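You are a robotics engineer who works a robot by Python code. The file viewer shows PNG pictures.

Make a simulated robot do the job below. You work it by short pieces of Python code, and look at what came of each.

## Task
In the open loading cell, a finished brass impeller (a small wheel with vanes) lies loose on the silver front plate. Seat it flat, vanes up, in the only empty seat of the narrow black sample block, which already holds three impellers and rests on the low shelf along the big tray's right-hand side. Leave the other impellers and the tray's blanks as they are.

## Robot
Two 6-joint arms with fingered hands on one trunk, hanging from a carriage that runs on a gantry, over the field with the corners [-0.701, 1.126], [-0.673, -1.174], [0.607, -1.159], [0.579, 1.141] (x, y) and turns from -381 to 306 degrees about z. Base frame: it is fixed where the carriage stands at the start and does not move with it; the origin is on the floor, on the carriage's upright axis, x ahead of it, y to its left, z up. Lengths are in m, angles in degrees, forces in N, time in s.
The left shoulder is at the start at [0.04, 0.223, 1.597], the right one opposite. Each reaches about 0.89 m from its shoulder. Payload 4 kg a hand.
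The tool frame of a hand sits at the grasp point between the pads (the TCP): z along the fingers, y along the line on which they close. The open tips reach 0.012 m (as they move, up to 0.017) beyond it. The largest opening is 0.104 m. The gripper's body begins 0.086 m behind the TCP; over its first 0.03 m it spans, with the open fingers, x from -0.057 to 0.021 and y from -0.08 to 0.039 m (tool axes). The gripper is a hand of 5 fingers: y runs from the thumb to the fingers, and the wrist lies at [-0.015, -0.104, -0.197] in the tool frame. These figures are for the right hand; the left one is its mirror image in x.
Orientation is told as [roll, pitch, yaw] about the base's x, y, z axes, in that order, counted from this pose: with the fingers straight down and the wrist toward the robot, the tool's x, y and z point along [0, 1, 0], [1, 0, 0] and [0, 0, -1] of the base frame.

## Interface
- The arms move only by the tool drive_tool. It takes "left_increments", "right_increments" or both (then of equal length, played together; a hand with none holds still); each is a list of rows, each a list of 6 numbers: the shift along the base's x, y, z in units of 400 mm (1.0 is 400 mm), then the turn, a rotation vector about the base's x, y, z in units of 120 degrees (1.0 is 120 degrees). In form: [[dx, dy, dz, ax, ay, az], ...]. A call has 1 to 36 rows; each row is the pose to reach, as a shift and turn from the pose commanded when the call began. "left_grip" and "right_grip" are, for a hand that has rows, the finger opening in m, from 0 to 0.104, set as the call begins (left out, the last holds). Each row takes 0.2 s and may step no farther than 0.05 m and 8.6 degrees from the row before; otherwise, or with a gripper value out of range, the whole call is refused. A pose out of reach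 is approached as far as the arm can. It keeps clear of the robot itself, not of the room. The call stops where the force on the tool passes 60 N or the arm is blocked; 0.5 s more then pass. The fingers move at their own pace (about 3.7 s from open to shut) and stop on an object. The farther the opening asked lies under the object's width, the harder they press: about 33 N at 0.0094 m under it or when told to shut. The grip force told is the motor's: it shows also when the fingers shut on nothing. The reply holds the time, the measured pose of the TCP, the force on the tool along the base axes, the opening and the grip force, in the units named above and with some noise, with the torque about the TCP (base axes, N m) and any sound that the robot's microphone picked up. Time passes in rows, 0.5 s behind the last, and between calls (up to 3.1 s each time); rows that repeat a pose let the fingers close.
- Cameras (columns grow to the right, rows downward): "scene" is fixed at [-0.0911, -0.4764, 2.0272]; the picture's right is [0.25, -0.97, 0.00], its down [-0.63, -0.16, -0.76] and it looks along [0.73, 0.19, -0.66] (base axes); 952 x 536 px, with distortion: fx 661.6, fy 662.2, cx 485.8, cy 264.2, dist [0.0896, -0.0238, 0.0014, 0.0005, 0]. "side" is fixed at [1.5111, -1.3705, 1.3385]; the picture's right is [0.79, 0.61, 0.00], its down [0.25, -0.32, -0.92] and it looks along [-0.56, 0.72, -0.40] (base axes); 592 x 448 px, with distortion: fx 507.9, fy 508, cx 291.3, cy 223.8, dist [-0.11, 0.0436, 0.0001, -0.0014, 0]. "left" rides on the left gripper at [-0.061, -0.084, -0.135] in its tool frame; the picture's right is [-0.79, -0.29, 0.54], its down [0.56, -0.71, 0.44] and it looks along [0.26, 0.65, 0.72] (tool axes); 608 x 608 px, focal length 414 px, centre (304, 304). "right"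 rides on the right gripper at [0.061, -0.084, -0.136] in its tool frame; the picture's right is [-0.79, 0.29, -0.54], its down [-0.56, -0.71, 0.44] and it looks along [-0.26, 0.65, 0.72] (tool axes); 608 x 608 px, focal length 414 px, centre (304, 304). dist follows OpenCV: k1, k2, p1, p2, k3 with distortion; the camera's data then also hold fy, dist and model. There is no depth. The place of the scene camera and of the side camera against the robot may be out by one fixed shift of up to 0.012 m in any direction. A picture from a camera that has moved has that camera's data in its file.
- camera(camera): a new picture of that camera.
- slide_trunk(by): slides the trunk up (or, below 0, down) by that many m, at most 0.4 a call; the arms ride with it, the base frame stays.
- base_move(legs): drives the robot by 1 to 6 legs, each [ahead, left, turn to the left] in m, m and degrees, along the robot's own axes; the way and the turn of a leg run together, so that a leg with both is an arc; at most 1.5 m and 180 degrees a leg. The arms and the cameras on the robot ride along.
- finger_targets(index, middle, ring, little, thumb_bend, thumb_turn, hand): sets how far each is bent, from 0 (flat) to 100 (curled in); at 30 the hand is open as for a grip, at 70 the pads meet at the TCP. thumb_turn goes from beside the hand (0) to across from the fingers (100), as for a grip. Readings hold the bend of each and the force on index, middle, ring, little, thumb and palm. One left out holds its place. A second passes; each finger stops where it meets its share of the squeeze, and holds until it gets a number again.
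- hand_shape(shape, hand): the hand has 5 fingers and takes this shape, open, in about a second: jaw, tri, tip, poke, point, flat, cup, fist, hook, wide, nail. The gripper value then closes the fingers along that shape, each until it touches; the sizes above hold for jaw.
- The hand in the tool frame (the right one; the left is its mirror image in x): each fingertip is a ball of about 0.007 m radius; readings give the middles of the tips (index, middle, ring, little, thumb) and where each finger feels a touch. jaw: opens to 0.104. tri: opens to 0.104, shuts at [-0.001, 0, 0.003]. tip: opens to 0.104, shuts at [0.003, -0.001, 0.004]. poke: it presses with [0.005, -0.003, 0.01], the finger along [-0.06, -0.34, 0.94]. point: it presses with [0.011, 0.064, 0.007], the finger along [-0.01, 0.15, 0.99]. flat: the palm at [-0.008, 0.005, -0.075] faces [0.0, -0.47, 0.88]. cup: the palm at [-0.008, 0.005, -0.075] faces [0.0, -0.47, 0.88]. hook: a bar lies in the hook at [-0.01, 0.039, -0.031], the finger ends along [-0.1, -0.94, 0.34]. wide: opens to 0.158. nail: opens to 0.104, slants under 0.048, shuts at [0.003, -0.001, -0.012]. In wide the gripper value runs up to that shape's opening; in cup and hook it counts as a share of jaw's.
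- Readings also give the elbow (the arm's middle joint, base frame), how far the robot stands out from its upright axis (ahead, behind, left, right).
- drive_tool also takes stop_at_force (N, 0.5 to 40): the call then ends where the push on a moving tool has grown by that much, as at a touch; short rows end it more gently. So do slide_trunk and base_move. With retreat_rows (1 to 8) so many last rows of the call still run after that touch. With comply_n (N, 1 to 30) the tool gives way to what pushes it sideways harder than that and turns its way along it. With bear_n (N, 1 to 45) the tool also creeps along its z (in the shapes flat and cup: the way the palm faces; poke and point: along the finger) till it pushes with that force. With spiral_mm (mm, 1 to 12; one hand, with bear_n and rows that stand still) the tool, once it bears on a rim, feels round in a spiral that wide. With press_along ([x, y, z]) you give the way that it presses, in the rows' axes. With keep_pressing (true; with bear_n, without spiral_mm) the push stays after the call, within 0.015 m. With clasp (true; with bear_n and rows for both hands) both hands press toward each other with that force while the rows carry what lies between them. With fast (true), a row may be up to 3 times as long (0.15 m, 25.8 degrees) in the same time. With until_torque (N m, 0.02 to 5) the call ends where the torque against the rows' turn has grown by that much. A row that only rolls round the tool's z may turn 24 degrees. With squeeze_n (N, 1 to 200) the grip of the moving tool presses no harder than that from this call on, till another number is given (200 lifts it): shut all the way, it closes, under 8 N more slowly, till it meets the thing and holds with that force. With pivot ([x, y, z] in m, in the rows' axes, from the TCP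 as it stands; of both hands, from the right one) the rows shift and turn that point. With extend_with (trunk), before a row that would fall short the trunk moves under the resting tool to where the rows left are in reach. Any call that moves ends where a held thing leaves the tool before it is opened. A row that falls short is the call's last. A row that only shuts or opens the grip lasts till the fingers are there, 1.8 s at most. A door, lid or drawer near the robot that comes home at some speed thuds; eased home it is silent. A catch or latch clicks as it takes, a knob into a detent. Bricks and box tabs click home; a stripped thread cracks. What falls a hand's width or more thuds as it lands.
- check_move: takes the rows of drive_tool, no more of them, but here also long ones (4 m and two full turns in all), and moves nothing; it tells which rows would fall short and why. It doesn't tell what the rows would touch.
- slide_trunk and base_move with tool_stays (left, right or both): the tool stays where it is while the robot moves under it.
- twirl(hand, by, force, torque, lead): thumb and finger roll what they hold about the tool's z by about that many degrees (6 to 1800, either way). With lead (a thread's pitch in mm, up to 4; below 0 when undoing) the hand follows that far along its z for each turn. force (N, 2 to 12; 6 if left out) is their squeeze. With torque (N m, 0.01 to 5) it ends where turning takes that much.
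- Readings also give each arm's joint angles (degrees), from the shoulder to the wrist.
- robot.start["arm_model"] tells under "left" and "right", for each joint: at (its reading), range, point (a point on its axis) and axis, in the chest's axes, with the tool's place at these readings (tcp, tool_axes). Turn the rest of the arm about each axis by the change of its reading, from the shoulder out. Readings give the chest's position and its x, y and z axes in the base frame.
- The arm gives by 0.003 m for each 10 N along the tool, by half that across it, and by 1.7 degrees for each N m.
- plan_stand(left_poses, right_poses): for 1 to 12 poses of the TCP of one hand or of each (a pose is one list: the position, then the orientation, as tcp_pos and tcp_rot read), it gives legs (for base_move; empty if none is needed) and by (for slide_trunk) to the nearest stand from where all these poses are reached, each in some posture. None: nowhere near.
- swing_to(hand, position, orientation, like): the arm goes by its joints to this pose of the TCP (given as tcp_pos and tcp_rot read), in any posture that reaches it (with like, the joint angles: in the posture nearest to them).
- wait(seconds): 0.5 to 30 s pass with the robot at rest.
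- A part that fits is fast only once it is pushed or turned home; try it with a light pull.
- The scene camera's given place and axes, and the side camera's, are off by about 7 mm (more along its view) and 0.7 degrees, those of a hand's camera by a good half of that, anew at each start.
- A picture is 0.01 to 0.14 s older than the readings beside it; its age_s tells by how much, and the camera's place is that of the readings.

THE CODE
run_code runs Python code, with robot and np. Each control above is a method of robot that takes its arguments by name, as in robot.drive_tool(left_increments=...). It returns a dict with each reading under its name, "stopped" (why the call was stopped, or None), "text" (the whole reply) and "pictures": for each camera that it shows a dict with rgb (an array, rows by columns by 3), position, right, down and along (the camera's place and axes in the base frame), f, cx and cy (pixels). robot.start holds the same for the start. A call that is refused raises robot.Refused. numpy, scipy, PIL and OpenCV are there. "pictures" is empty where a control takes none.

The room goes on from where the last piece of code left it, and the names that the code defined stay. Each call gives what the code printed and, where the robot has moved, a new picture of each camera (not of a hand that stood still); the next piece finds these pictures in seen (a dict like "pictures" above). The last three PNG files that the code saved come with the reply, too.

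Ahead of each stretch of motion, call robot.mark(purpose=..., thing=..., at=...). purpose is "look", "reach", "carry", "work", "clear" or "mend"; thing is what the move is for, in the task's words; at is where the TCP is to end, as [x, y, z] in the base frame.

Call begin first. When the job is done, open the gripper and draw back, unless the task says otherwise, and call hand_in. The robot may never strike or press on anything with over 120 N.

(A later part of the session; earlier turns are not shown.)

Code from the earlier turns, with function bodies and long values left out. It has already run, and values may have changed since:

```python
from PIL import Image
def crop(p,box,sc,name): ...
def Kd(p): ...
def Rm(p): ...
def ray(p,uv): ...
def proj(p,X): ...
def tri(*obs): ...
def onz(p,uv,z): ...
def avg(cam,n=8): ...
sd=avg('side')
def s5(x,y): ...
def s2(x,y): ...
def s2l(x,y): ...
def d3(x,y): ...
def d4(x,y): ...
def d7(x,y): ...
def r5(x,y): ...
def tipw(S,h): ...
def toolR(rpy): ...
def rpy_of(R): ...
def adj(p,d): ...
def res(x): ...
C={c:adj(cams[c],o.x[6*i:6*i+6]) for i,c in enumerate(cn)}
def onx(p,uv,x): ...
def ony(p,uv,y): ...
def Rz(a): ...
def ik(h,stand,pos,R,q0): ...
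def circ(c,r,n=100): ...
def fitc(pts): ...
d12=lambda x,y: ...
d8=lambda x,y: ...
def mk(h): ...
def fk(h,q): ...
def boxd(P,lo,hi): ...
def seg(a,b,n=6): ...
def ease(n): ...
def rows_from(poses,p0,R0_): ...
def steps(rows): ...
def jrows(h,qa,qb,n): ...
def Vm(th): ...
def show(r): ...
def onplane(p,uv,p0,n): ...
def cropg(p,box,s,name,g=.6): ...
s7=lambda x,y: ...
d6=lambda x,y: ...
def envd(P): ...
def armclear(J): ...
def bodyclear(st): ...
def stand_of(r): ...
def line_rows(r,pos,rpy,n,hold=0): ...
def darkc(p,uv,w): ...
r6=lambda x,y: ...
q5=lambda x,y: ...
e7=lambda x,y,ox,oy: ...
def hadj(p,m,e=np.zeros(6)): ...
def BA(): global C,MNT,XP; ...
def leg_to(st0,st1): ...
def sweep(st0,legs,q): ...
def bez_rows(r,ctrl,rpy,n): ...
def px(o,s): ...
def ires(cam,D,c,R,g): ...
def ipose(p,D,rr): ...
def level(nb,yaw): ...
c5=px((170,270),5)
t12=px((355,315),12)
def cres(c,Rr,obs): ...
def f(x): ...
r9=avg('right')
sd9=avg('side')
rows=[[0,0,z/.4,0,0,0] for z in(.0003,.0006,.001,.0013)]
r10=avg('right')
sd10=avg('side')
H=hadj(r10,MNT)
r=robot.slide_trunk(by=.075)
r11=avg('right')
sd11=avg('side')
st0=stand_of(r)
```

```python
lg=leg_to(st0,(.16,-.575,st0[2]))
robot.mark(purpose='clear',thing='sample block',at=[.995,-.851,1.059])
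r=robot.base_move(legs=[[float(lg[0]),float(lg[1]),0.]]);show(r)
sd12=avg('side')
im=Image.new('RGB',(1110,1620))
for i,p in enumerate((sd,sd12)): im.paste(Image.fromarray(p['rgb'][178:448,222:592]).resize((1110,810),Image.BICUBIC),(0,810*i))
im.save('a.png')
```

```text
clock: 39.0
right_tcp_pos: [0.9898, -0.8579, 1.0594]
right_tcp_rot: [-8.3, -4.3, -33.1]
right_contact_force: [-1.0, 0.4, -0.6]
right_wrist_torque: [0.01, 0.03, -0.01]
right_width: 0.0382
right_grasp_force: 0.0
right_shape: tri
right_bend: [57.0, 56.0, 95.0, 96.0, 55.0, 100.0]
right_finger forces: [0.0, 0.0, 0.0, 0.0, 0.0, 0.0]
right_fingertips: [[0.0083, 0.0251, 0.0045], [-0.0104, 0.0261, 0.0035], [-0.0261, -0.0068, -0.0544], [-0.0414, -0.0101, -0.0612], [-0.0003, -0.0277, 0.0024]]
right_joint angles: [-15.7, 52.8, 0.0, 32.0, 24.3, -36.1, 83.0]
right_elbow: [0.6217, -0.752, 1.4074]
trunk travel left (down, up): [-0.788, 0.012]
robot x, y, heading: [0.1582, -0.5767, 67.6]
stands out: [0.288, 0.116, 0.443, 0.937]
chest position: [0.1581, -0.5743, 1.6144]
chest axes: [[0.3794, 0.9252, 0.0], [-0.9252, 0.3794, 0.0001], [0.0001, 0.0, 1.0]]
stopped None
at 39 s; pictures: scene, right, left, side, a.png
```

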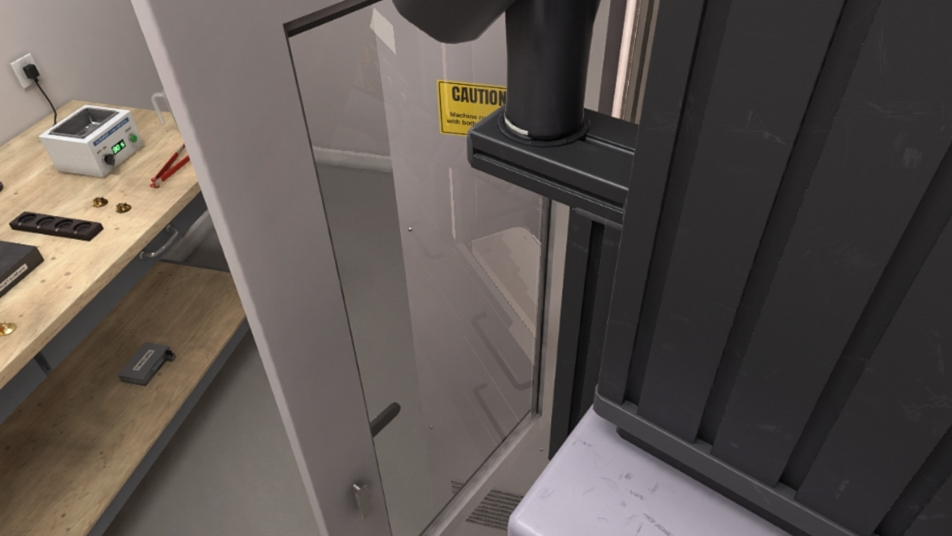

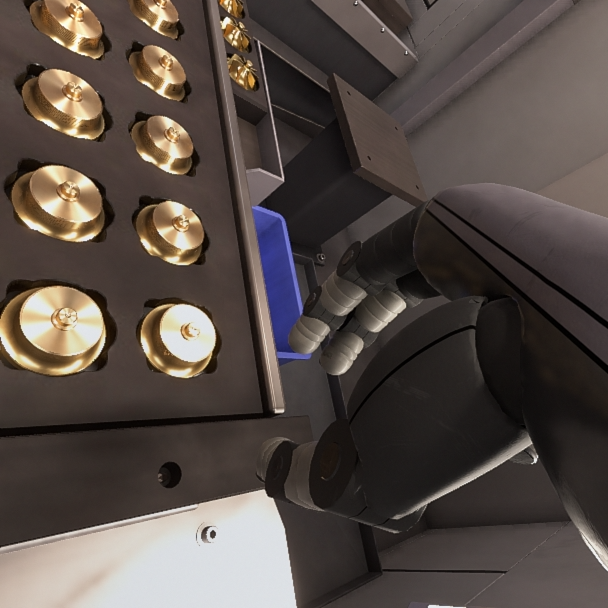

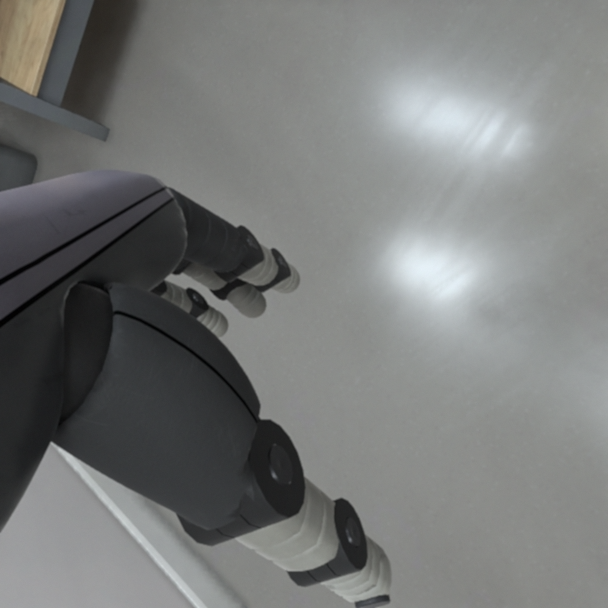

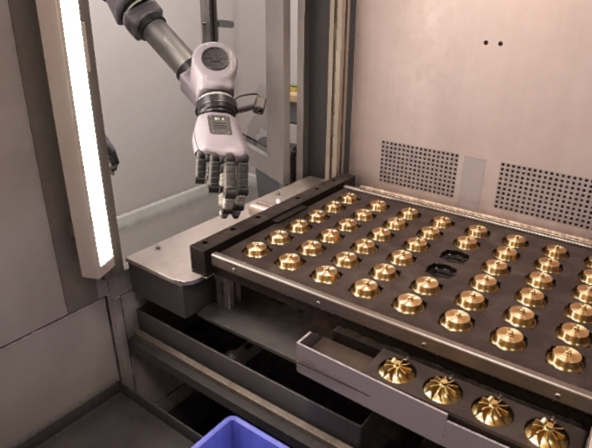

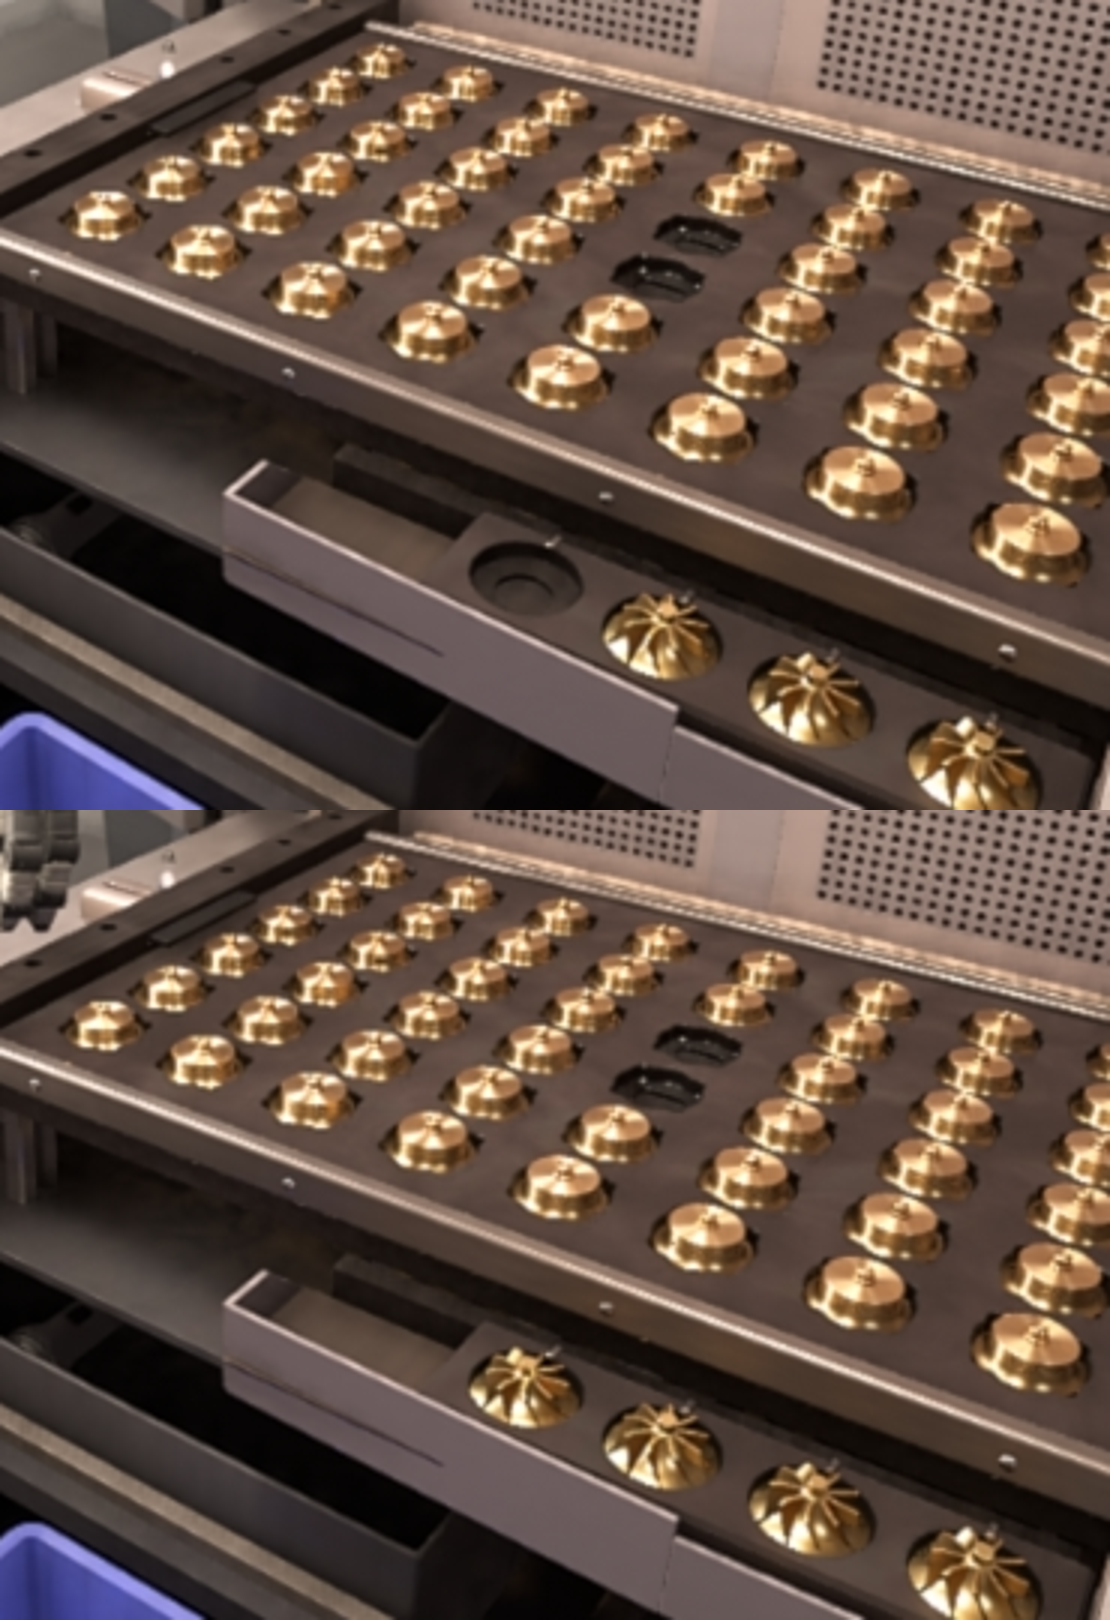

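Request:
hand_in()

```text
Handed in.
```

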